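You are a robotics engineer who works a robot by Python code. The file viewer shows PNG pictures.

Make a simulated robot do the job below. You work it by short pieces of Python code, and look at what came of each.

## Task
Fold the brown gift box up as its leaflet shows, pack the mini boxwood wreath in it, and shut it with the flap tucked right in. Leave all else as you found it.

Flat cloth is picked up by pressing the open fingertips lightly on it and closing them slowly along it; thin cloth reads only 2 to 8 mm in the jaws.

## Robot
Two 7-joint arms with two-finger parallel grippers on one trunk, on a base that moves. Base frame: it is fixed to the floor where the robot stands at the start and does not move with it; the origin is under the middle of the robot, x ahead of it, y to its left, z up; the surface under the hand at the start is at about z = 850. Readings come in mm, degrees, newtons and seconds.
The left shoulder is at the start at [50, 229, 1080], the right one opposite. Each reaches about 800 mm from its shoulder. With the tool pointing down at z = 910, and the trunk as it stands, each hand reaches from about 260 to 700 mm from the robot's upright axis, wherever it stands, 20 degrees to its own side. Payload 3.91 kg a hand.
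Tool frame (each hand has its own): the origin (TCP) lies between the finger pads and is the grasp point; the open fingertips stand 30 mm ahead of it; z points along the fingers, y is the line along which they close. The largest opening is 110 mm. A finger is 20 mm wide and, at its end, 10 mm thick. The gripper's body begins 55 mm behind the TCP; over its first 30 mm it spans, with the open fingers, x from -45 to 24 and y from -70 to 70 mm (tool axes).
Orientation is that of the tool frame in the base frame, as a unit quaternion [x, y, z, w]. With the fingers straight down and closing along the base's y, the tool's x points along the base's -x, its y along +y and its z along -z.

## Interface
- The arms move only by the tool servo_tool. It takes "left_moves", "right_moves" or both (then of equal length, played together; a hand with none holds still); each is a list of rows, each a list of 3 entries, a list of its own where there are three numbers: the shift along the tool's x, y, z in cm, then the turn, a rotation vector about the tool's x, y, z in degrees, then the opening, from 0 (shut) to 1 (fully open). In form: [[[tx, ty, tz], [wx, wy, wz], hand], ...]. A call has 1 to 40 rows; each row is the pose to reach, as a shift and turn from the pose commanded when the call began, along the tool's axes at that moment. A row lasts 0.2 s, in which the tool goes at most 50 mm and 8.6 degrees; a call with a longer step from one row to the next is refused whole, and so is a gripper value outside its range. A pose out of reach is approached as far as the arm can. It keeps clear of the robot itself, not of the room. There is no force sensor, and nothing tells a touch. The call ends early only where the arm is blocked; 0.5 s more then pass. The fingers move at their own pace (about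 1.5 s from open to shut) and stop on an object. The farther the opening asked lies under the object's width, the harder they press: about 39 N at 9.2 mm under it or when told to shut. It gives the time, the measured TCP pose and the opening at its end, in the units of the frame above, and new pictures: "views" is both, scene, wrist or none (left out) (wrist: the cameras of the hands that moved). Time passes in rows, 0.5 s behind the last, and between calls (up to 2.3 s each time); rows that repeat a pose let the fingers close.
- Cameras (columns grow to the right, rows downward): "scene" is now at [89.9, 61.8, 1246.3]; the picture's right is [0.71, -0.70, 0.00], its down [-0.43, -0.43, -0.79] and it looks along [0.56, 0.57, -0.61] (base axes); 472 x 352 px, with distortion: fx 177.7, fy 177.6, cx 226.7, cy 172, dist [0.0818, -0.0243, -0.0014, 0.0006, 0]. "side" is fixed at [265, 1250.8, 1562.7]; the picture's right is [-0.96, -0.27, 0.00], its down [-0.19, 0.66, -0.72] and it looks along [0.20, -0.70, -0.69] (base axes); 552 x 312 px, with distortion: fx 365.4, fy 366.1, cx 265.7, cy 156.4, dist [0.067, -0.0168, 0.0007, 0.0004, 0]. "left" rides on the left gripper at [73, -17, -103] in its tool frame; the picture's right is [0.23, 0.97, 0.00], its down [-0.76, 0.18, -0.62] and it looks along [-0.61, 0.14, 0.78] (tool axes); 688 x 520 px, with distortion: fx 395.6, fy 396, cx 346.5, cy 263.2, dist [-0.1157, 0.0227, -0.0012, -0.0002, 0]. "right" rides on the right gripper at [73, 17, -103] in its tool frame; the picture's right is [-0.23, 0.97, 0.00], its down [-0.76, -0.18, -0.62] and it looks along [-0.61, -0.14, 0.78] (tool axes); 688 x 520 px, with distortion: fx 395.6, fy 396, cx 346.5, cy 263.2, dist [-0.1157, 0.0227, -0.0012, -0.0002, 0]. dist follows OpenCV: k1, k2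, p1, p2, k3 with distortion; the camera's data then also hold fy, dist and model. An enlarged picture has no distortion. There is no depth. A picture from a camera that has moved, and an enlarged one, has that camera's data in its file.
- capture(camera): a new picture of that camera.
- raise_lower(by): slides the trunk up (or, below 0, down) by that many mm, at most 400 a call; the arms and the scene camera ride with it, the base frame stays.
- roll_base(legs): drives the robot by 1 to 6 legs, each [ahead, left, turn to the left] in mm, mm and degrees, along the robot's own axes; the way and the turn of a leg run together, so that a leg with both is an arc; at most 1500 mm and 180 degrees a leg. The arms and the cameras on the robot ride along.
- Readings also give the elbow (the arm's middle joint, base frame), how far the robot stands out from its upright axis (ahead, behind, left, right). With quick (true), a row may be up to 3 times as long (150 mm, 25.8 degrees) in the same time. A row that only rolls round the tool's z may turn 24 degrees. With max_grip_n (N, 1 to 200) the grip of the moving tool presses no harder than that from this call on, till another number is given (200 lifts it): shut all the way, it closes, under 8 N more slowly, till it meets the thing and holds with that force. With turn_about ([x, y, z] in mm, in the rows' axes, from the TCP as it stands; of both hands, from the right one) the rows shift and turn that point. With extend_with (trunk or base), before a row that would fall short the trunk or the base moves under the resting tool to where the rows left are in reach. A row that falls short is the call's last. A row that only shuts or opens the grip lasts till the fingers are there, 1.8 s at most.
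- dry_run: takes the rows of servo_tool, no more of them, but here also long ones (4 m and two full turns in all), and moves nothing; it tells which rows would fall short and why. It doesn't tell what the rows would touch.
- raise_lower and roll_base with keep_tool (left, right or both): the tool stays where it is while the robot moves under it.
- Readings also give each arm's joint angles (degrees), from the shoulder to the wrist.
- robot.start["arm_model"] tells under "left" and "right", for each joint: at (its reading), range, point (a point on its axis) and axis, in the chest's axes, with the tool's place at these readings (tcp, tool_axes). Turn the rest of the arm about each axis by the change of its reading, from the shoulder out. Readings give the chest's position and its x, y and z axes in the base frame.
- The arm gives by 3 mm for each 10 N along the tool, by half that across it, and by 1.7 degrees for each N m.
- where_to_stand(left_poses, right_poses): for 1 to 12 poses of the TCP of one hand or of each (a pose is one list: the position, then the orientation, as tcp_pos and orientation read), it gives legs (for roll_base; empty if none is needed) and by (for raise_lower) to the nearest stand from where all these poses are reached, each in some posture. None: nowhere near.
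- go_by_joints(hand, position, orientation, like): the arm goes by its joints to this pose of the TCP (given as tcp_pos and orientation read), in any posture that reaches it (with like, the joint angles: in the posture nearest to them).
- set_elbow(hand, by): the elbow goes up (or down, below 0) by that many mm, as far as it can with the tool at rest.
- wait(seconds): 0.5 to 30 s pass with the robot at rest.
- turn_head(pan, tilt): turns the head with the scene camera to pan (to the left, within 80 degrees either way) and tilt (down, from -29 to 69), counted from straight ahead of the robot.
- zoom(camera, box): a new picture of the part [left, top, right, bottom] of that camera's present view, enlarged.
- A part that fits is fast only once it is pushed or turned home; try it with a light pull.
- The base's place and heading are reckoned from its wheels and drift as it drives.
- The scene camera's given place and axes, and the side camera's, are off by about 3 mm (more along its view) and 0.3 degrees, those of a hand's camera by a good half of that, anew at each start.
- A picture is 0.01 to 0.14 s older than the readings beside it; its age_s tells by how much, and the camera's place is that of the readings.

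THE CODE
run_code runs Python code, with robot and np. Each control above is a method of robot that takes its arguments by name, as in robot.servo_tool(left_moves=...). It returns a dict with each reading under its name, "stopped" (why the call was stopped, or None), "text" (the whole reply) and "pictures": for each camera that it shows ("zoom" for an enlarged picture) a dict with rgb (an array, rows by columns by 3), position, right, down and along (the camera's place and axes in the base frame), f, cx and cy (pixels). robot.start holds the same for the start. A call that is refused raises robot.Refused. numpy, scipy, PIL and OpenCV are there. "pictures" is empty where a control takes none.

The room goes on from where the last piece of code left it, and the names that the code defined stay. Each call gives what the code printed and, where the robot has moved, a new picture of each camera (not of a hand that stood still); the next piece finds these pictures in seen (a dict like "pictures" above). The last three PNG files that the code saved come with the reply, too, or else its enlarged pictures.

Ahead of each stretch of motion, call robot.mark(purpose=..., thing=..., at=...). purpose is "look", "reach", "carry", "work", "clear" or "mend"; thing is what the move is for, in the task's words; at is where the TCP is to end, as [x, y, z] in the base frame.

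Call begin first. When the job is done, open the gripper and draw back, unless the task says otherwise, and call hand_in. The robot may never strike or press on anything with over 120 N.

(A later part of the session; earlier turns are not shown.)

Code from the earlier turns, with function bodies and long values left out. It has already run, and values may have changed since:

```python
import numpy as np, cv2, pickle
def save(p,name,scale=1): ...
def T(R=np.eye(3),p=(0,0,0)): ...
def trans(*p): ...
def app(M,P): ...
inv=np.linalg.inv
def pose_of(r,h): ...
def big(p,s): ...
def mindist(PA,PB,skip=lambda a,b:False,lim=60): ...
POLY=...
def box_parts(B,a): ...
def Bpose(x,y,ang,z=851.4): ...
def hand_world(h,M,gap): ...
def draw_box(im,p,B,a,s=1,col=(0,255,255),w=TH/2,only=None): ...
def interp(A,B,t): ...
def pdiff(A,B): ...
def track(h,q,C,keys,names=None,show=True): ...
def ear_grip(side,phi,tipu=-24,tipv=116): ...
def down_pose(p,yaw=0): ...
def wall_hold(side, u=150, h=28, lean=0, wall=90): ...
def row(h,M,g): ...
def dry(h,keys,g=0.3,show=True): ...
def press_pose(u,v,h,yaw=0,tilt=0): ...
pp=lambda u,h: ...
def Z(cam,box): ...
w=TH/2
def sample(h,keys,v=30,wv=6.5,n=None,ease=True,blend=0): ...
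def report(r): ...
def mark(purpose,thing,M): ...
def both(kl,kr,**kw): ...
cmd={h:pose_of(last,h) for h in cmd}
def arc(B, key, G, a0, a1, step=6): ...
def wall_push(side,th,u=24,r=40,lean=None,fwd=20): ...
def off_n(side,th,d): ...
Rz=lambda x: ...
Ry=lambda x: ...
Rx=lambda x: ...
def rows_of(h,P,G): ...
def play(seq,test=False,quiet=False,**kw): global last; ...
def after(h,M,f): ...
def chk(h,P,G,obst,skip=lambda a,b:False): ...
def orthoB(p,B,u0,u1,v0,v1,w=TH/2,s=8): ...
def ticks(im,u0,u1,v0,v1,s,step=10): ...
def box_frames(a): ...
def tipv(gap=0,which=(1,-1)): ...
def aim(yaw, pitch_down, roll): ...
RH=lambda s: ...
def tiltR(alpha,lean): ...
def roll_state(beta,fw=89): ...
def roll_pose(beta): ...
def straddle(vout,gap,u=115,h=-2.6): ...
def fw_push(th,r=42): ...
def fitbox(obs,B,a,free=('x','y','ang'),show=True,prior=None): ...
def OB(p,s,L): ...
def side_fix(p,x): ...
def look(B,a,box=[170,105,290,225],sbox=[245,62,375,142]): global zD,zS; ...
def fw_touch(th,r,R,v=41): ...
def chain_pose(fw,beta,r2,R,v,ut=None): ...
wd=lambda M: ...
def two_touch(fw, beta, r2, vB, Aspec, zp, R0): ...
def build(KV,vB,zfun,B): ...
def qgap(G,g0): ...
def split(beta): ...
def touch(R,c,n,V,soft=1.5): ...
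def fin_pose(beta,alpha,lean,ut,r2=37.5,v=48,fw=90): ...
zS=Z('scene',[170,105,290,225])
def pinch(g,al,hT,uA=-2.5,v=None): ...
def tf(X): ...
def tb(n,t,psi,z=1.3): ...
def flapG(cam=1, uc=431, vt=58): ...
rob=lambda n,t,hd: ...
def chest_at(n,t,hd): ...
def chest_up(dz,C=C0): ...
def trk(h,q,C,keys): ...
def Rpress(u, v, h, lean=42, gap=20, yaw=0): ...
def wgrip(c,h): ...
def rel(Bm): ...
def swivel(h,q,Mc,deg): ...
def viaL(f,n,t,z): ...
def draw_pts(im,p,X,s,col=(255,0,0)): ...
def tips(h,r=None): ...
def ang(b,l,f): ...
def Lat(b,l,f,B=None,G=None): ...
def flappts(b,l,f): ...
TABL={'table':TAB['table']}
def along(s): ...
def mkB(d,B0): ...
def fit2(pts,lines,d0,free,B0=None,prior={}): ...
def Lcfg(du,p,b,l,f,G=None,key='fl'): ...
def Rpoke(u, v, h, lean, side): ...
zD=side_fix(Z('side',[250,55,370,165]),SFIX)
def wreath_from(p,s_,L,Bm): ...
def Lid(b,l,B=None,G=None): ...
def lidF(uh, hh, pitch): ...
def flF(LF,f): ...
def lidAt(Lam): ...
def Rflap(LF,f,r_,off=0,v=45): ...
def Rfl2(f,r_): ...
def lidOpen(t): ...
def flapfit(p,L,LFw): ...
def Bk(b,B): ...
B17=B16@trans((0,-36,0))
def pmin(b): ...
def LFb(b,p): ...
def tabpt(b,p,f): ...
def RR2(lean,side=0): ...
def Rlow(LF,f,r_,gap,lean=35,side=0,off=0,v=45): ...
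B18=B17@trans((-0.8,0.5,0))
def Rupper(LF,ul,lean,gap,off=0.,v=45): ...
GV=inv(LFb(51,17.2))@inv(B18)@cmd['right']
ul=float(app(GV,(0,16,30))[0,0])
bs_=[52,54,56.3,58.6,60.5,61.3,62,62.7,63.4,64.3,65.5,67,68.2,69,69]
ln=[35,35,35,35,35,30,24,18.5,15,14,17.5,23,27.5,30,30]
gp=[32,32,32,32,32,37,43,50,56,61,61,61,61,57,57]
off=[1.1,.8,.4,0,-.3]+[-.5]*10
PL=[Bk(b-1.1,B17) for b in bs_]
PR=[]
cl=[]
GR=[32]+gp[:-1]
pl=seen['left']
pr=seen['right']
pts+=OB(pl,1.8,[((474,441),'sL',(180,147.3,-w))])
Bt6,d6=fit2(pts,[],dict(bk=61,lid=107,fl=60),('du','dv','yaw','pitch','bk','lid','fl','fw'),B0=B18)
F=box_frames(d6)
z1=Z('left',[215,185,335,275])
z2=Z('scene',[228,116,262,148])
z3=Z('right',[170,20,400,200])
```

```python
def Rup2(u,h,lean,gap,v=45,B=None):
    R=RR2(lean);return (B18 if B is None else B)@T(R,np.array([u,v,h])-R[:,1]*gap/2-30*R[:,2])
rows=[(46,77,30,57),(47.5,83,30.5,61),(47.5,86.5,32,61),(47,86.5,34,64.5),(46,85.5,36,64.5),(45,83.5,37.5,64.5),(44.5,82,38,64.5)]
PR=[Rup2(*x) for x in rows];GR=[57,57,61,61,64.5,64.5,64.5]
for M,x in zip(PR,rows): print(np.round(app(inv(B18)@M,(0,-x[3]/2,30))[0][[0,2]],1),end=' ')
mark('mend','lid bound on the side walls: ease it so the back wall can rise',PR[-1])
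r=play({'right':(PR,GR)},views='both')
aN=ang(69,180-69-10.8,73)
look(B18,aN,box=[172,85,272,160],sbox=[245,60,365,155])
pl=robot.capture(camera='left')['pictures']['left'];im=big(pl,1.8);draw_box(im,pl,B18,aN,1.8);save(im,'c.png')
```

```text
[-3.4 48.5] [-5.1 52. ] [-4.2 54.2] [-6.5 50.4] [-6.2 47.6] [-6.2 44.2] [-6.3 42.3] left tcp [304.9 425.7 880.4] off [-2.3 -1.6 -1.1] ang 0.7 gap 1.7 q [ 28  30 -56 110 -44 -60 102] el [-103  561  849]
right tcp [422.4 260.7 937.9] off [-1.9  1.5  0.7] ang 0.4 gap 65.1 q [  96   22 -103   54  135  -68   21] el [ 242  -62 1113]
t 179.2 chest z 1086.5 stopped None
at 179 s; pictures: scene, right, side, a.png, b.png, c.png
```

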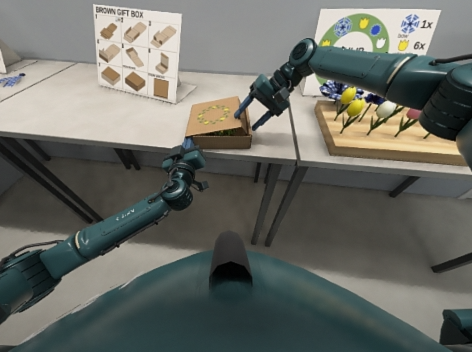

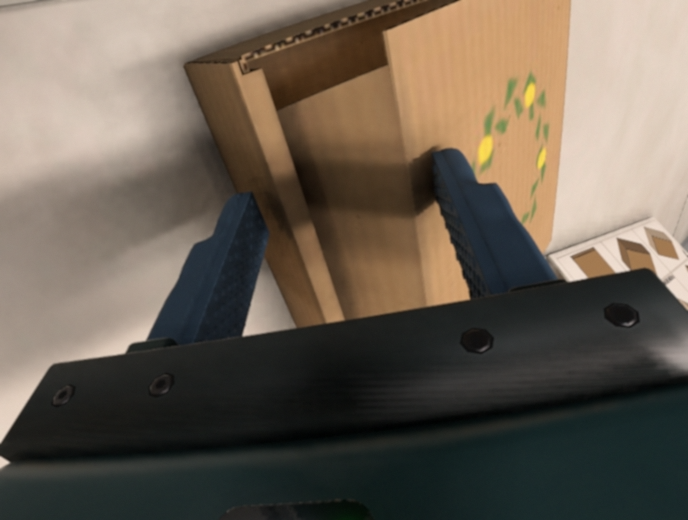

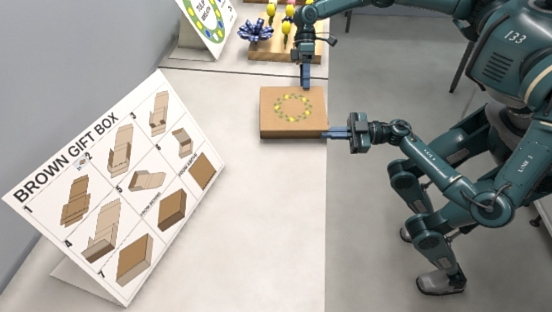

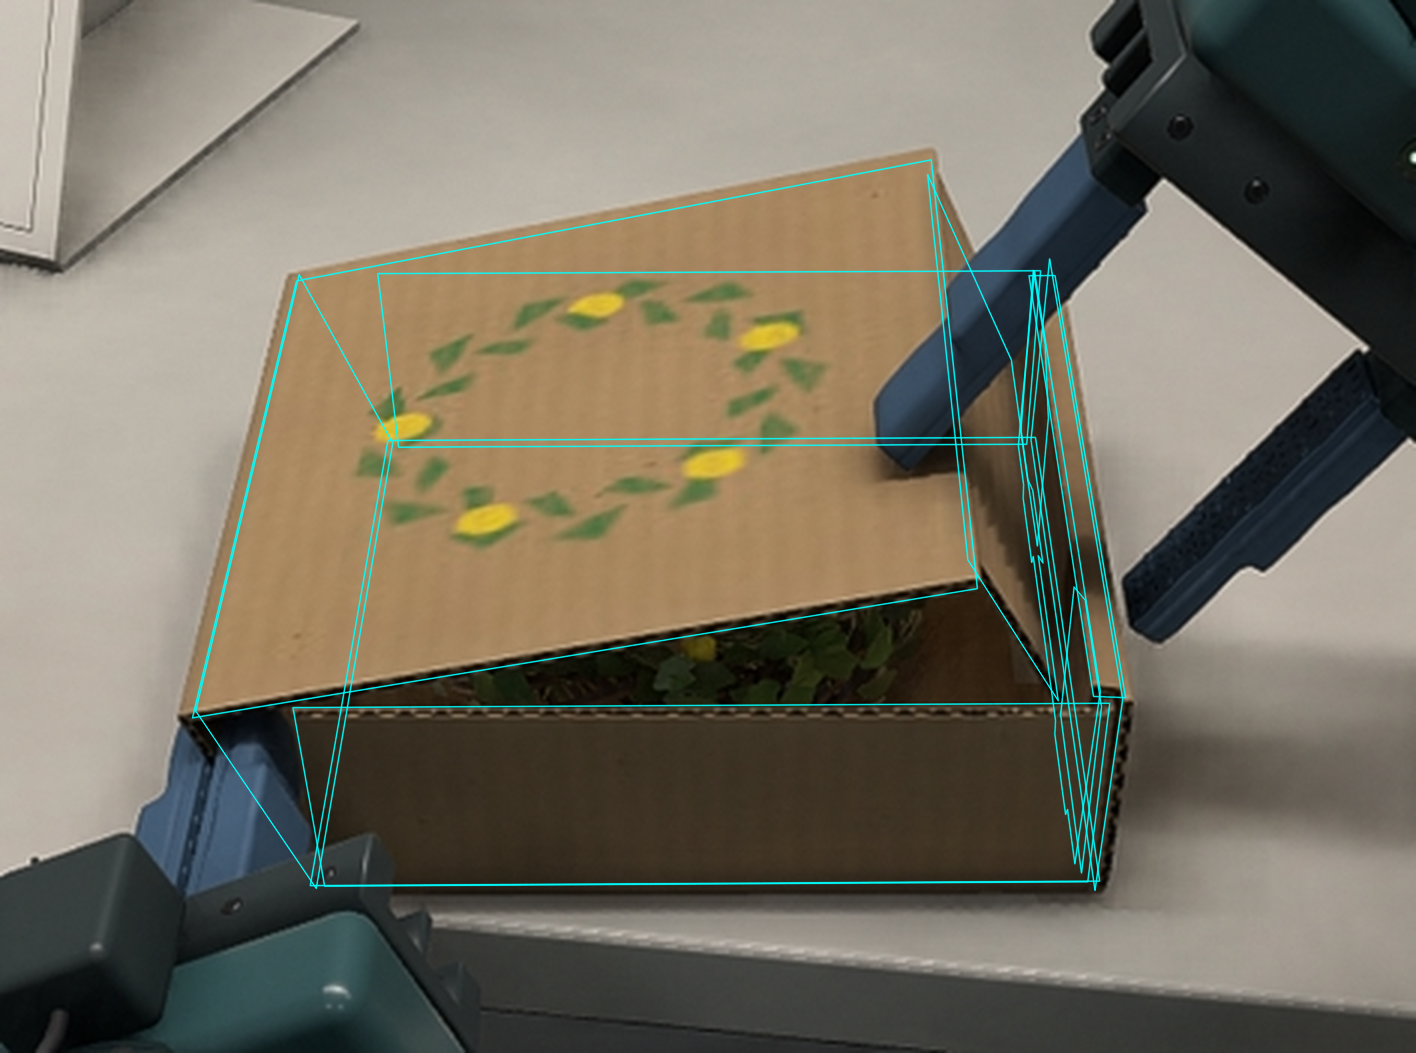

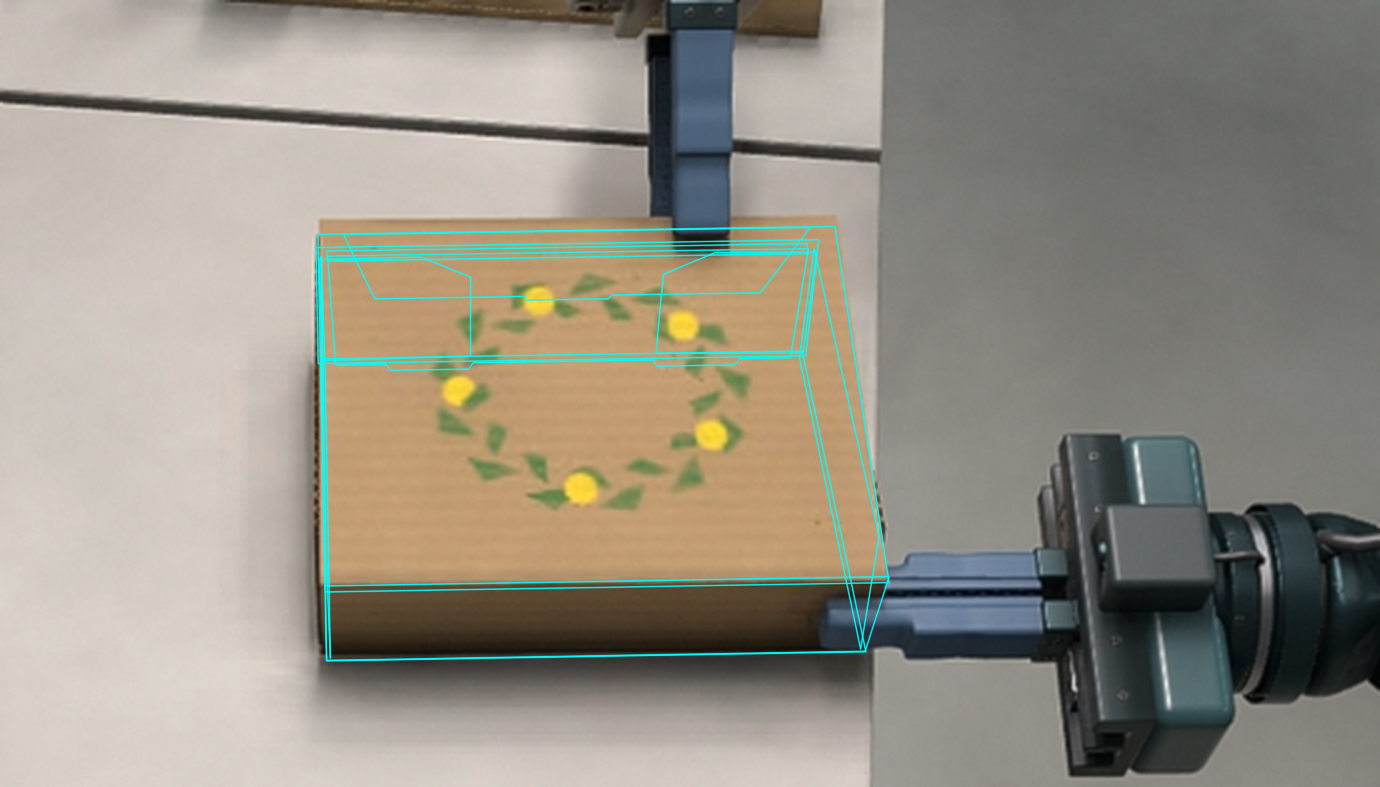

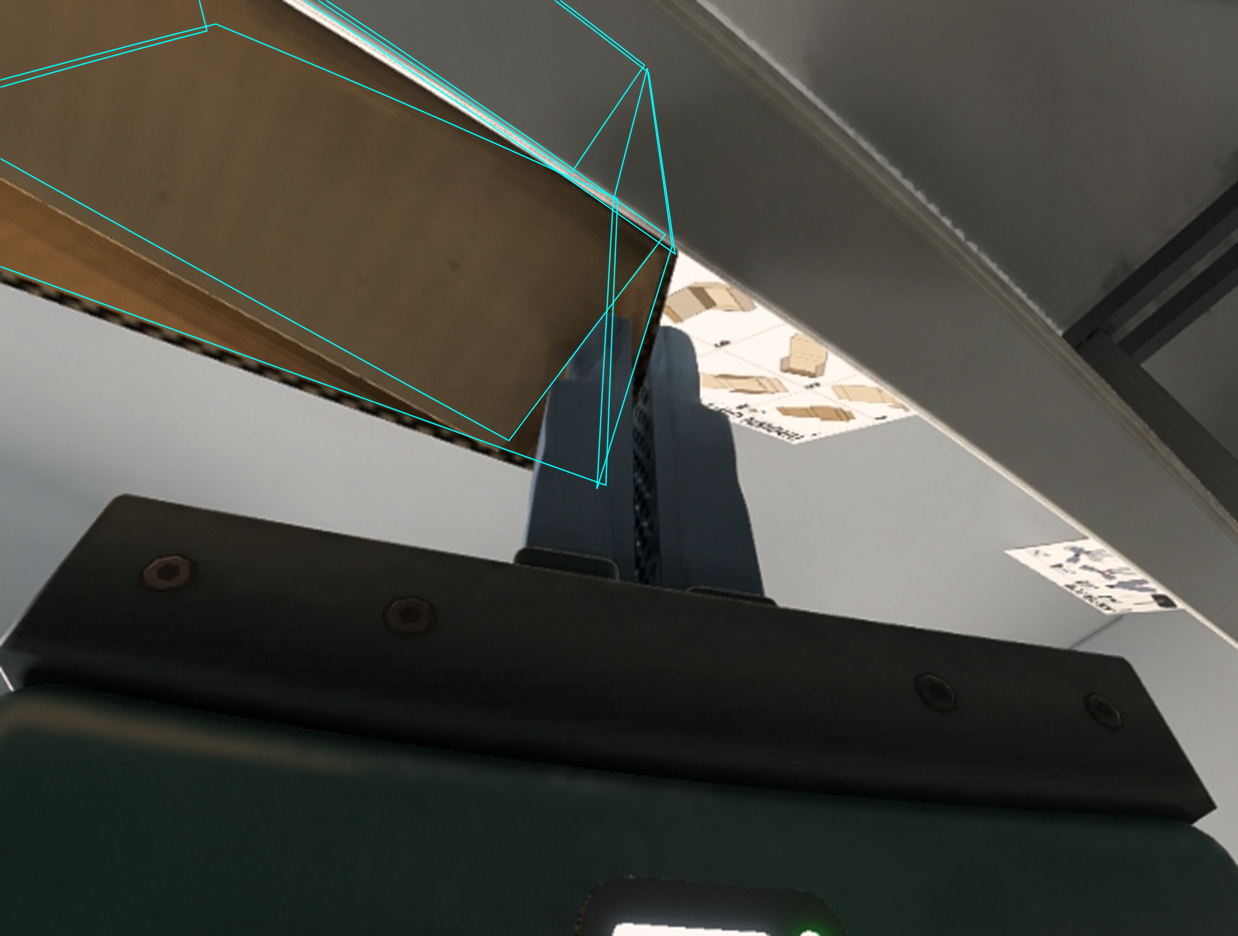

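```python
def BkOff(b,out,vt,r_=32.5,du=0.):
    return B17@trans((du,0,0))@box_frames(ang(b,0,0))['bk']@trans((0,0,-out))@flapG(1,uc=183+r_,vt=vt)
print(np.round(pdiff(BkOff(67.9,0,77),cmd['left']),2))
g=16;oB=g/2+10+w     # TCP offset when the inner finger's back lies on the wall
L1=[BkOff(67.9,1,77),BkOff(67.5,4,77),BkOff(67,7,77)]
KL=[BkOff(66.5,7.5,106),BkOff(65,oB+5,109,r_=39),BkOff(64,oB+4,76,r_=39)]
L2=after('left',L1[-1],lambda:sample('left',KL,v=17,blend=3))
PL=L1+L2;GL=[0,8]+[16]*(len(PL)-2)
bp=box_parts(B18,ang(64,180-64-11.5,68))
chk('left',PL[3:],16,bp);chk('left',PL,16,TABL)
PR=[Rup2(46,81.7,38,64.5),Rup2(48.5,81.2,38,68),Rup2(50.5,80.8,38,71)];GR=[64.5,64.5,68]
PR+=[PR[-1]];GR+=[71.1]
if play({'left':(PL,GL),'right':(PR,GR)},test=True):
    mark('reach','outside of the back wall of the brown gift box',PL[-1])
    r=play({'left':(PL,GL),'right':(PR,GR)},views='both')
    aN=ang(64,180-64-11.5,68)
    look(B18,aN,box=[172,85,272,160],sbox=[245,60,365,155])
    pl=r['pictures']['left'];im=big(pl,1.8);draw_box(im,pl,B18,aN,1.8);save(im,'c.png')
```

```text
[0. 0.]
left [0, 0, 9, 11, 4, 4, 3] (np.float64(0.0), 'f-tip', 'bk')
left [12, 11, 9, 12, 12, 14, 14, 9, 9, 7] (np.float64(7.6), 'f+base', 'table')
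dry: 10 rows; every row is in reach
left tcp [298.5 451.2 875.6] off [-1.9 -1.1 -0.6] ang 0.3 gap 16.1 q [ 27  34 -55 110 -45 -58 108] el [-121  577  854]
right tcp [422.1 263.2 934.2] off [-1.2  0.7  0.2] ang 0.4 gap 71.0 q [  95   22 -103   54  135  -67   22] el [ 245  -56 1110]
t 181.5 chest z 1086.8 stopped None
at 182 s; pictures: scene, right, left, side, a.png, b.png, c.png
```

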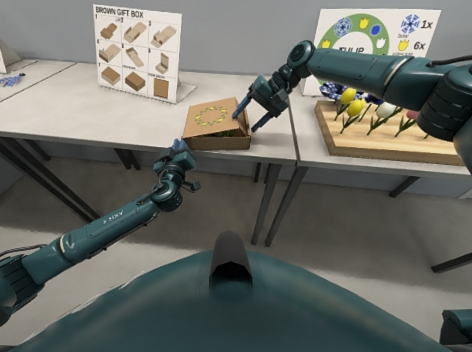

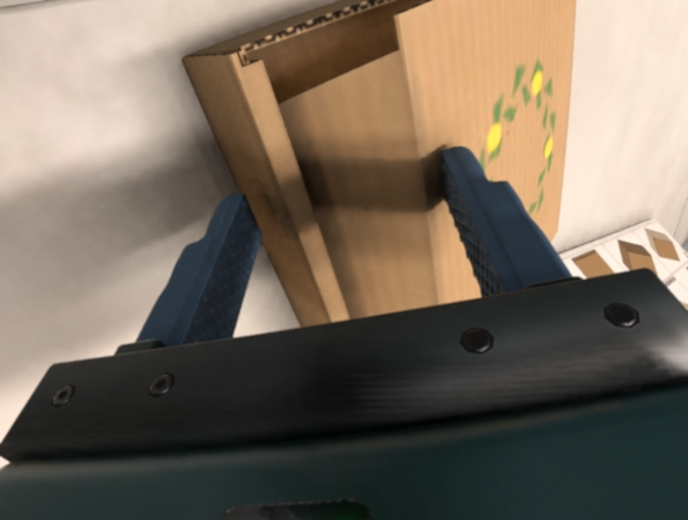

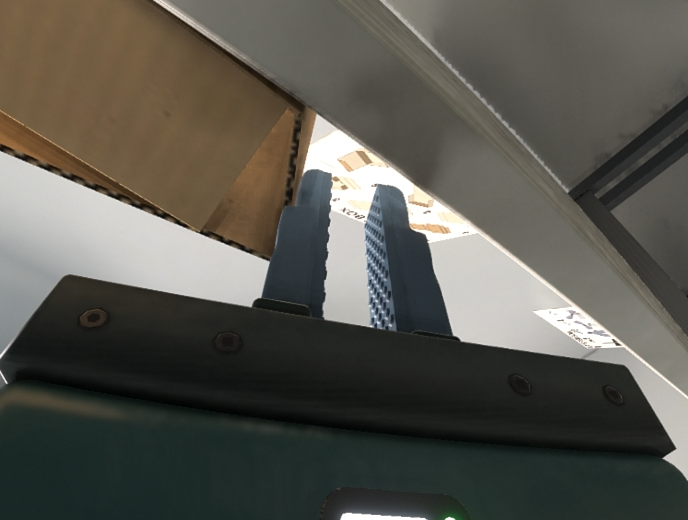

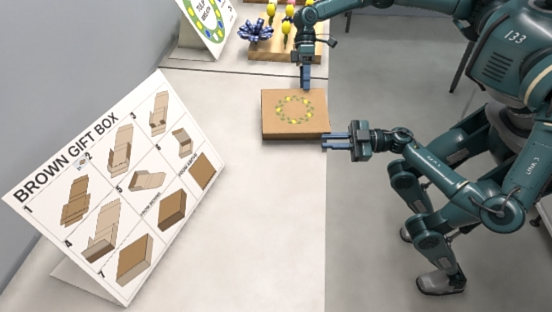

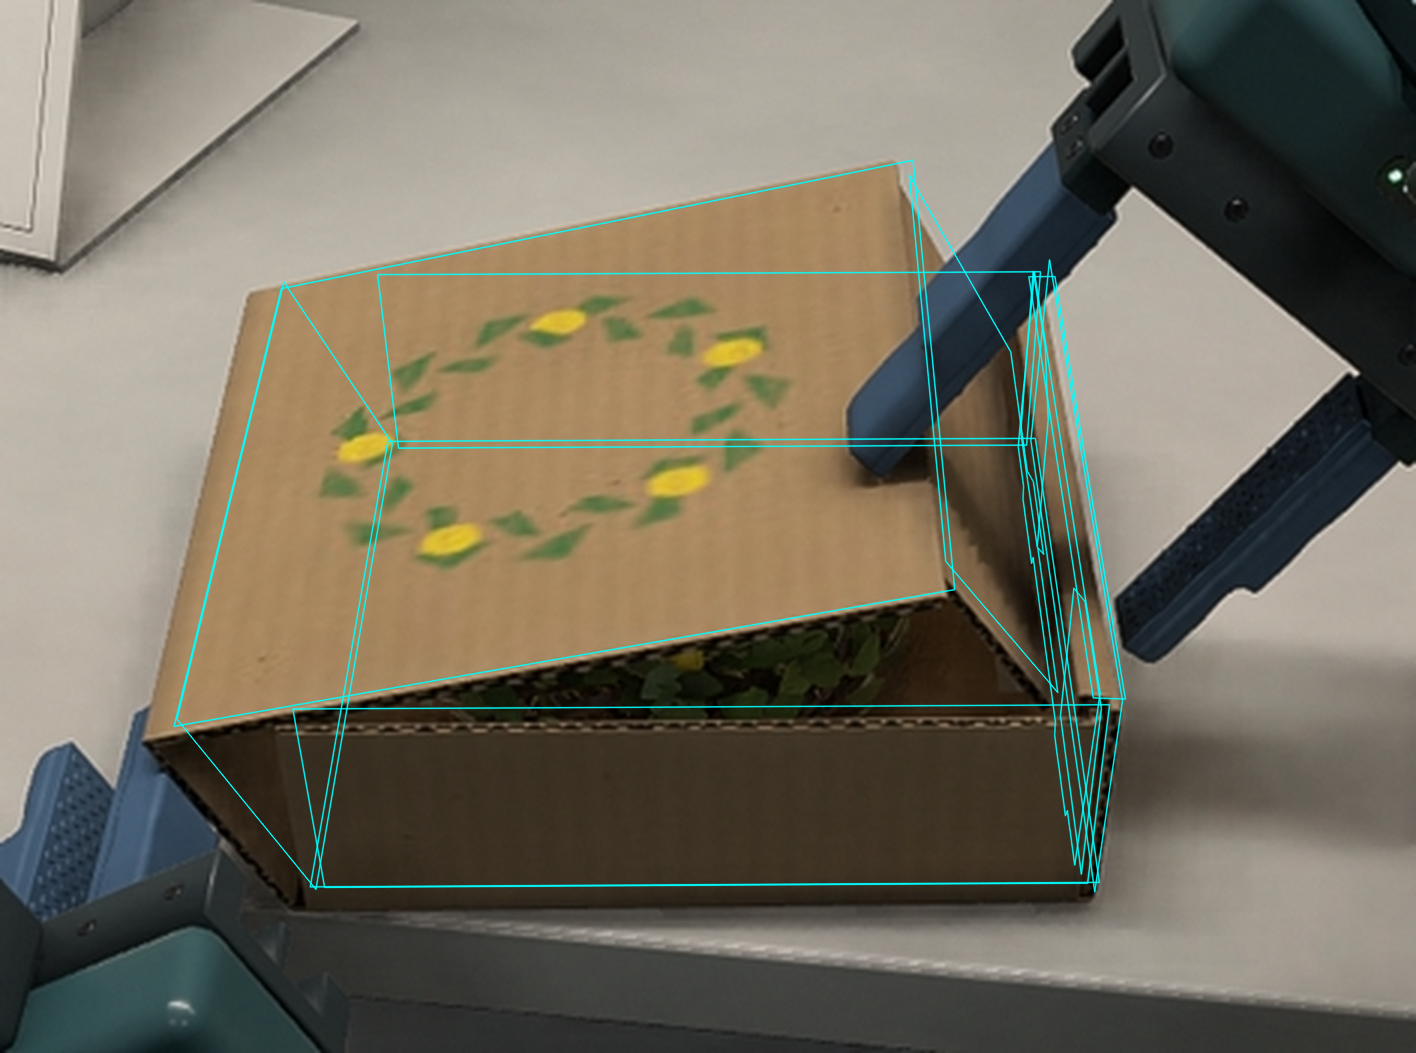

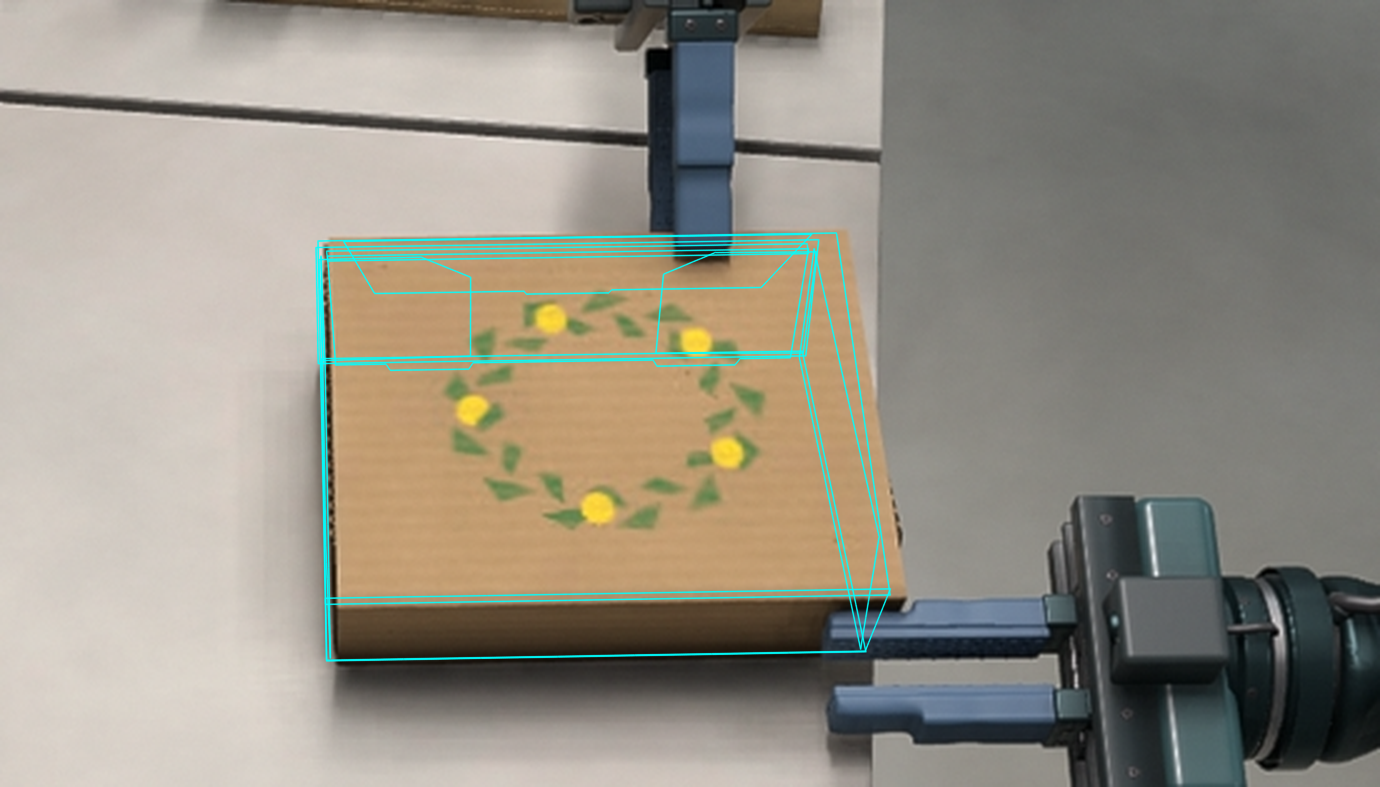

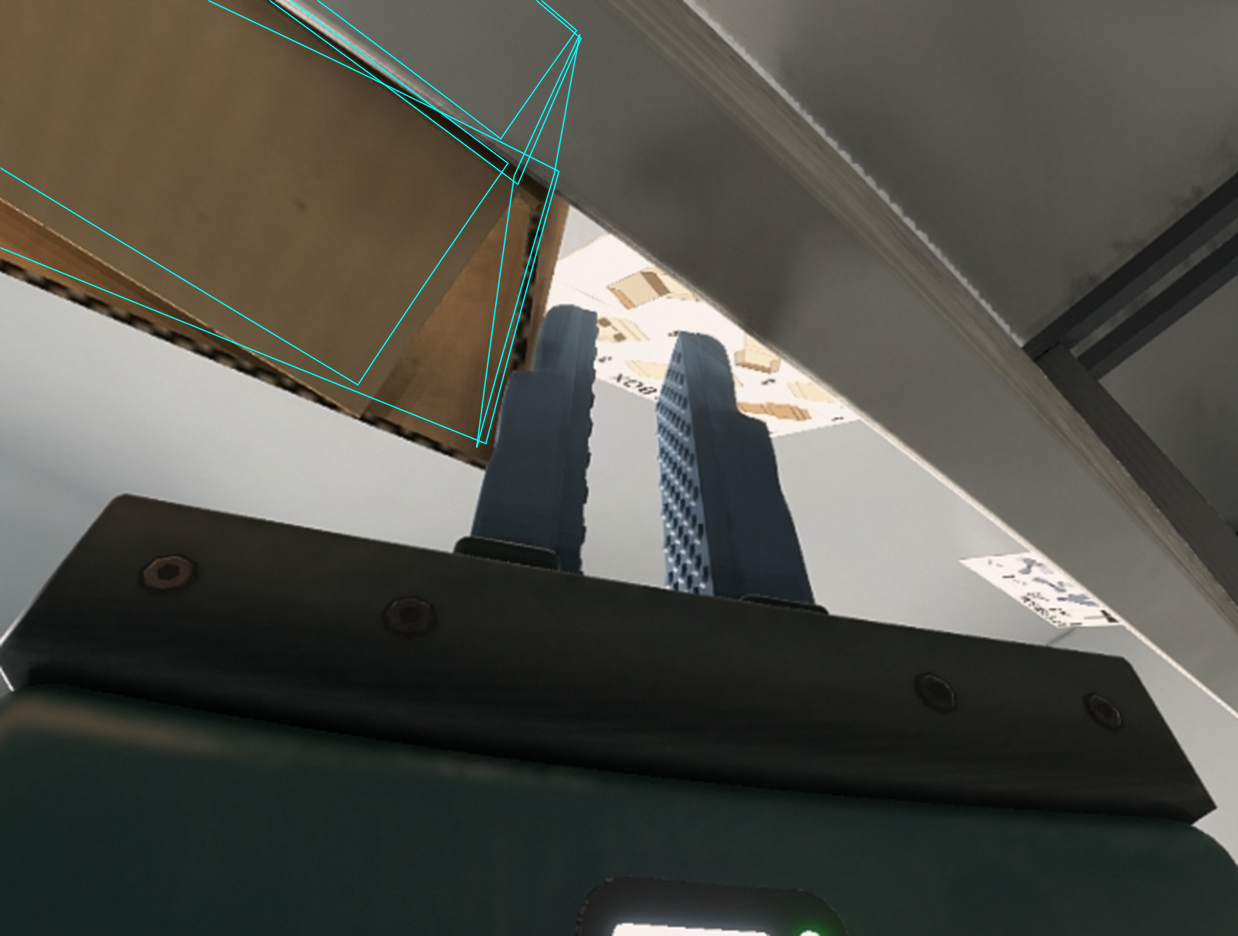

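```python
b=63.5;p=11.8
look(B18,ang(b,180-p-b,68),box=[172,85,272,160],sbox=[245,60,365,155])
zL=Z('left',[0,0,688,520]);im=big(zL,1.5);draw_box(im,zL,B18,ang(b,180-p-b,68),1.5);save(im,'c.png')
print([ (b,round(pmin(b),2)) for b in range(60,95,2)])
```

```text
[(60, np.float64(11.15)), (62, np.float64(10.0)), (64, np.float64(8.85)), (66, np.float64(7.6)), (68, np.float64(6.4)), (70, np.float64(5.1)), (72, np.float64(3.8)), (74, np.float64(2.4)), (76, np.float64(0.95)), (78, -0.45), (80, -0.45), (82, -0.45), (84, -0.45), (86, -0.45), (88, -0.45), (90, -0.45), (92, -0.45), (94, -0.45)]
at 182 s; pictures: a.png, b.png, c.png
```

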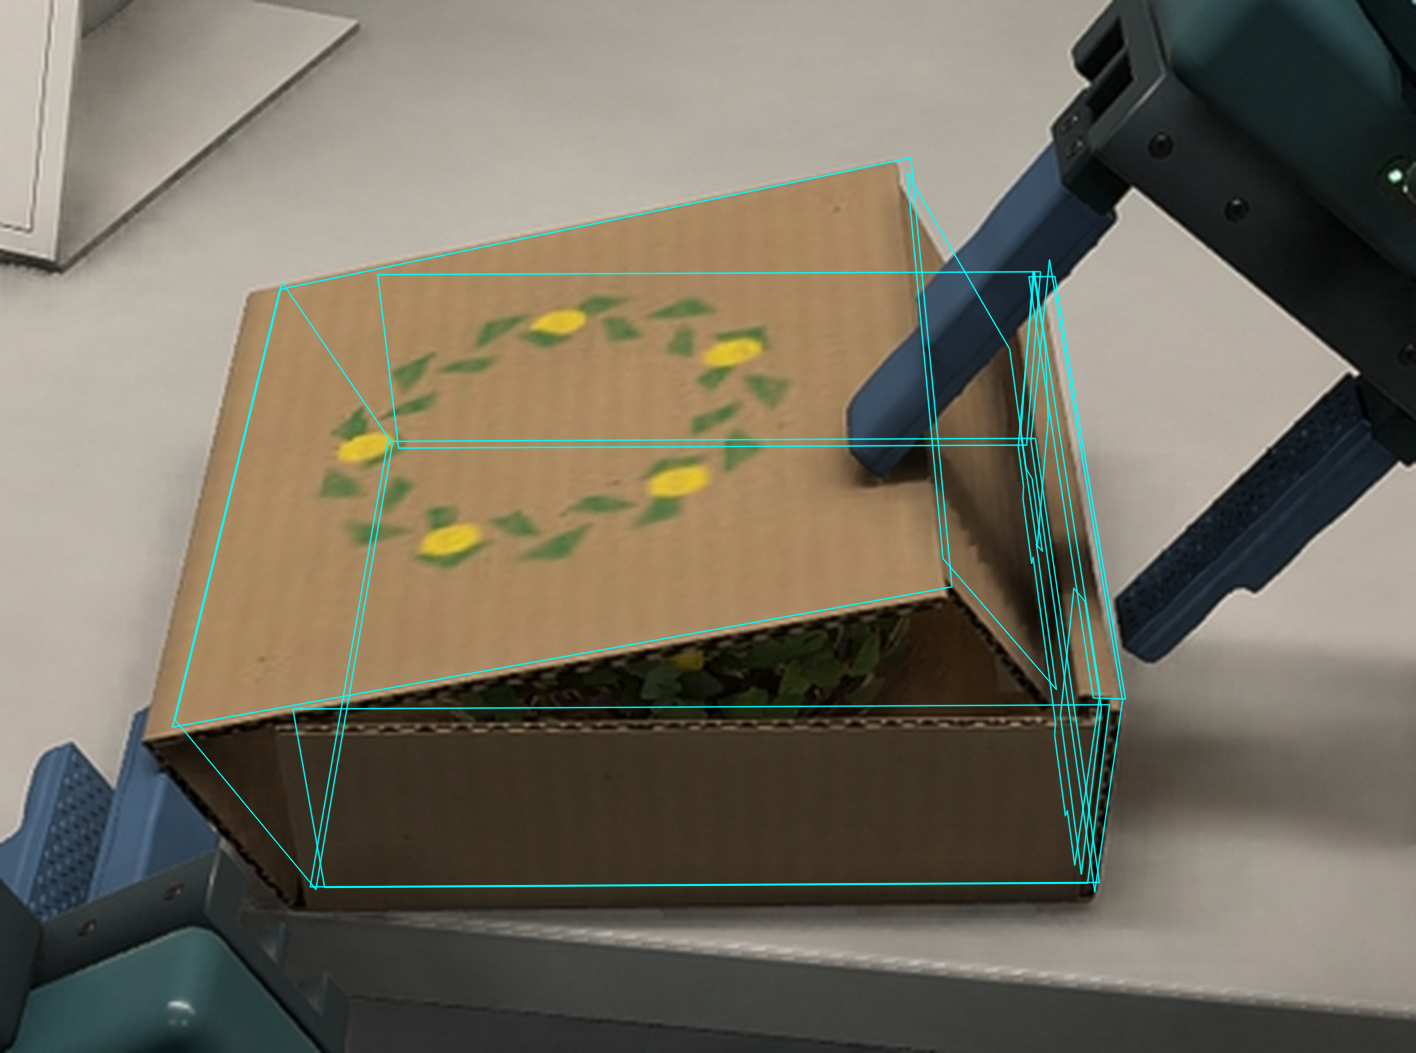

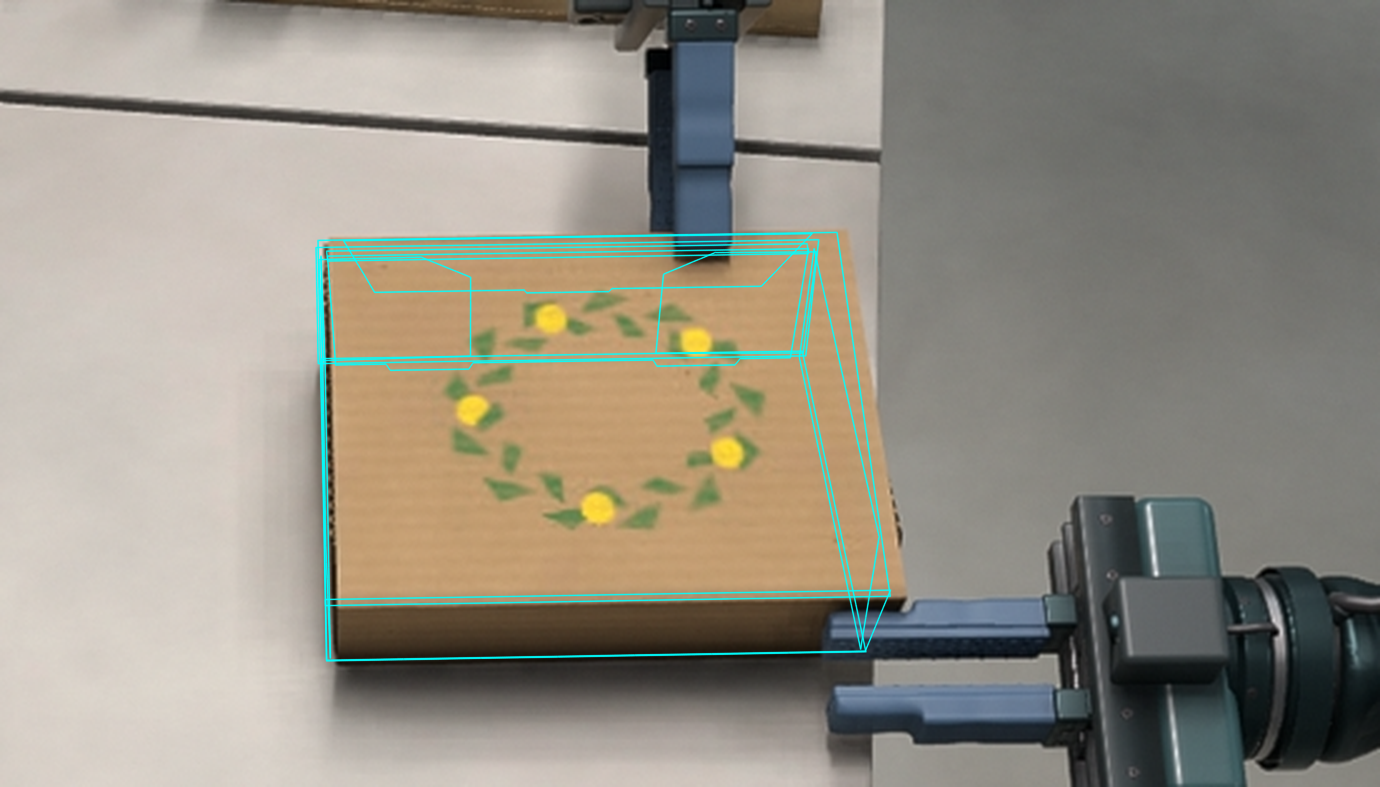

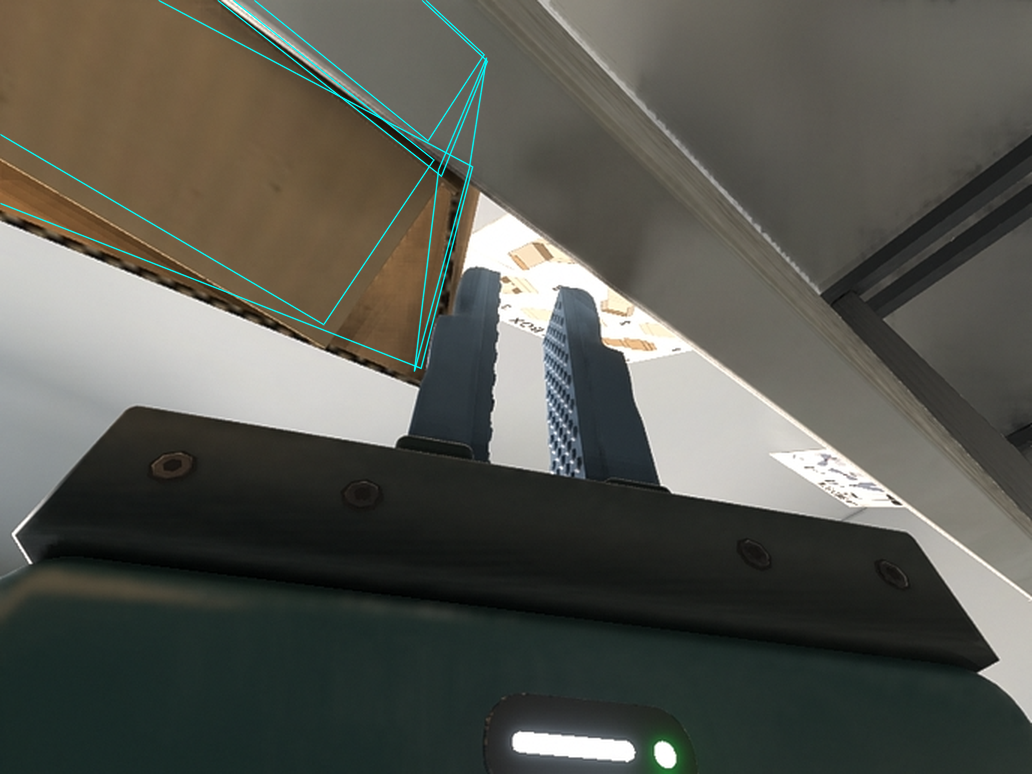

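```python
print(POLY['lid'],POLY['bk'],POLY['sL'],POLY['fl'])
hw=max(v for u,v in POLY['lid'])
pts=OB(zS,3,[((146,738),'lid',(237,hw,-w)),((249,293),'lid',(237,-hw,-w)),((947,591),'lid',(409,hw,-w)),((897,163),'lid',(409,-hw,-w)),
 ((277,727),'sL',(180,96+51.3,0)),((1090,897),'base',(0,97,-w))])+OB(zD,2.5,[((905,597),'lid',(237,hw,-w)),((336,601),'lid',(237,-hw,-w)),((847,231),'lid',(409,hw,-w)),((327,238),'lid',(409,-hw,-w))])
B19,d19=fit2(pts,[],dict(bk=63.5,lid=104.7,fl=68),['du','dv','yaw','bk','lid'],B0=B18)
print(np.round(inv(B18)@B19,3)); print(np.round(inv(B17)@B18,3))
print('right tips in B19',np.round(app(inv(B19),tips('right')),1))
print('left tips in B19',np.round(app(inv(B19),tips('left')),1))
print('left tips in bk frame',np.round(app(inv(B19@box_frames(d19)['bk']),tips('left')),1))
print([np.round(tf(app(B19,X)[0]),1) for X in [(0,96,0),(183,96,0),(0,-96,0),(183,-96,0)]])
```

```text
[(237, -96), (409, -96.5), (409, 96.5), (237, 96)] [(183, -96), (237, -96), (237, 96), (183, 96)] [(2.5, 96), (180, 96), (180, 147.3), (2.5, 147.3)] [(409, -87), (460, -75), (460, -17), (463, -16), (463, 16), (460, 17), (460, 75), (409, 87)]
{'du': 3.2, 'dv': 3.2, 'yaw': 0.5, 'bk': 63.7, 'lid': 105.0}
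 pts [1.9 3.  1.3 1.4 0.3 1.3 1.4 2.3 0.5 1.8] lines []
[[ 1.    -0.009  0.     3.249]
 [ 0.009  1.     0.     3.199]
 [ 0.     0.     1.     0.   ]
 [ 0.     0.     0.     1.   ]]
[[ 1.   0.   0.  -0.8]
 [ 0.   1.   0.   0.5]
 [ 0.   0.   1.   0. ]
 [ 0.   0.   0.   1. ]]
right tips in B19 [[-7.5 32.5 37.4]
 [48.6 32.4 80.9]
 [-7.3 52.5 37.3]
 [48.7 52.4 80.8]]
left tips in B19 [[216.1  72.5  36.8]
 [230.5  72.4  29.7]
 [207.2  72.6  18.9]
 [221.7  72.4  11.8]]
left tips in bk frame [[230.7  72.5 -13.3]
 [230.7  72.4 -29.4]
 [210.7  72.6 -13.3]
 [210.7  72.4 -29.4]]
[array([[ 31.3, -31.4,   1.4]]), array([[  2.2, 149.2,   1.4]]), array([[220.9,  -0.9,   1.4]]), array([[191.7, 179.8,   1.4]])]
at 182 s; pictures: none, as the robot has not moved
```

```python
def BkOff2(b,out,vt,r_=39,du=0.,B=None):
    B=B19 if B is None else B
    return B@trans((du,0,0))@box_frames(ang(b,0,0))['bk']@trans((0,0,-out))@flapG(1,uc=183+r_,vt=vt)
def lidh(b,p,u): return 54*np.sin(np.radians(b))+(183+54*np.cos(np.radians(b))-u)*np.tan(np.radians(p))+w/np.cos(np.radians(p))
def Rlow(ul,h,lean,gap=71.1,v=42.5,B=None):
    return Rup2(ul+gap*np.cos(np.radians(lean)),h,lean,gap,v=v,B=B19 if B is None else B)
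print(oB)
print('left cmd vs',pdiff(cmd['left'],BkOff2(63.7,oB+1,74.5)), np.round((inv(BkOff2(63.7,oB,74.5))@cmd['left'])[:3,3],1))
print('right cmd',np.round(app(inv(B19)@cmd['right'],[(0,-35.55,30),(0,35.55,30)]),1))
# schedule
S=[(64.5,0,-4.5,80.6,38),(66.5,-1,-2.5,80.3,38),(69,-2.5,-1.5,79.5,37.5),(72,-3.5,-1,78,37),(75,-4,-1,76,36.3),(78,-4.5,-1,73.5,35.6),(81,-5,-1,71,35),(83,-5,-1,69,34.5),(84,-5,-1,68,34)]
PL=[BkOff2(b,oB,74.5,du=du) for b,du,ul,h,le in S]
PR=[Rlow(ul,h,le) for b,du,ul,h,le in S]
for (b,du,ul,h,le) in S:
    u=ul+71.1*np.cos(np.radians(le))
    ps=np.linspace(-1,20,211);p=ps[np.argmin(abs(lidh(b,ps,u)-h))];print(b,round(u,1),'p',round(p,1),'pmin',round(pmin(b),1))
chk('left',PL,16,TABL if isinstance(TABL,dict) else {'t':TABL})
chk('right',PR,71.1,TABL if isinstance(TABL,dict) else {'t':TABL})
play({'left':(PL,16),'right':(PR,71.1)},test=True)
```

```text
19.35
left cmd vs (np.float64(4.438993649299173), np.float64(0.5962903501817591)) [0.6 2.4 4.2]
right cmd [[-8.4 41.9 37.1]
 [47.7 41.4 80.8]]
64.5 51.5 p 11.1 pmin 8.6
66.5 53.5 p 11.0 pmin 7.3
69 54.9 p 10.6 pmin 5.8
72 55.8 p 10.0 pmin 3.8
75 56.3 p 9.1 pmin 1.7
78 56.8 p 8.0 pmin -0.5
81 57.2 p 6.9 pmin -0.5
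83 57.6 p 6.1 pmin -0.5
84 57.9 p 5.7 pmin -0.5
left [11, 13, 14, 16, 18, 21, 23, 24, 25] (np.float64(11.5), 'f+tip', 'table')
right [32, 31, 31, 30, 29, 27, 25, 24, 24] (np.float64(24.0), 'f-tip', 'table')
dry: 9 rows; every row is in reach
at 182 s; pictures: scene, side
```

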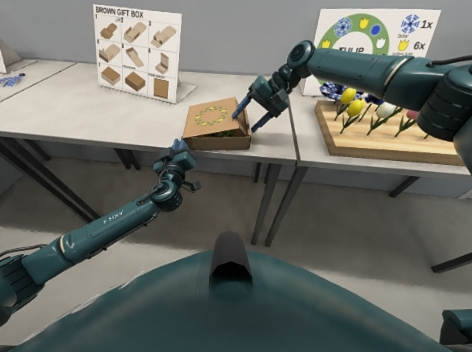

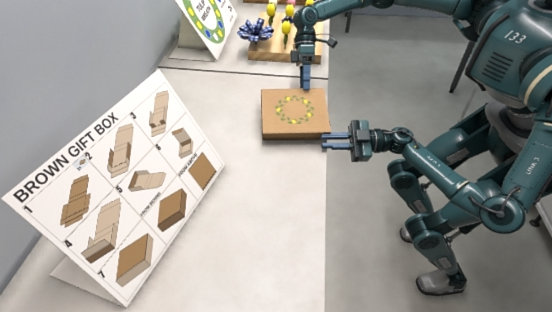

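```python
vts=np.linspace(73.5,72,len(S))
PL=[BkOff2(b,oB,vt,du=du) for (b,du,ul,h,le),vt in zip(S,vts)]
mark('work','brown gift box: back wall up and flap tucked in',PL[-1])
r=play({'left':(PL,16),'right':(PR,71.1)},views='none')
print('right tips',np.round(app(inv(B19),tips('right')),1))
print('left tips',np.round(app(inv(B19),tips('left')),1))
for h in ('left','right'): print(h,np.round(inv(B19)[:3,:3]@(pose_of(r,h)[:3,3]-cmd[h][:3,3]),1),pdiff(pose_of(r,h),cmd[h]))
look(B19,ang(83,180-83-6,88),box=[172,85,272,160],sbox=[245,60,365,155])
```

```text
left tcp [300.6 440.8 884.9] off [-3.8  6.4 -3.3] ang 1.3 gap 13.7 q [ 32  34 -60 111 -42 -64  89] el [-100  582  867]
right tcp [424.5 264.7 932.8] off [ 5.1 -7.6  8.4] ang 1.1 gap 72.8 q [  96   20 -103   52  133  -68   22] el [ 242  -51 1113]
t 183.6 chest z 1086.5 stopped None
right tips [[-10.   29.3  36.2]
 [ 49.9  29.7  77.6]
 [ -9.9  49.3  35.9]
 [ 49.9  49.7  77.3]]
left tips [[203.5  73.5  44.1]
 [217.1  73.8  42.6]
 [201.3  73.5  24.2]
 [215.   73.8  22.7]]
left [ 7.3  1.7 -3.3] (np.float64(8.132777542873383), np.float64(1.263422017225313))
right [-8.8 -2.5  8.4] (np.float64(12.428886274835392), np.float64(1.1280350997933124))
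at 184 s; pictures: scene, right, left, side, a.png, b.png
```

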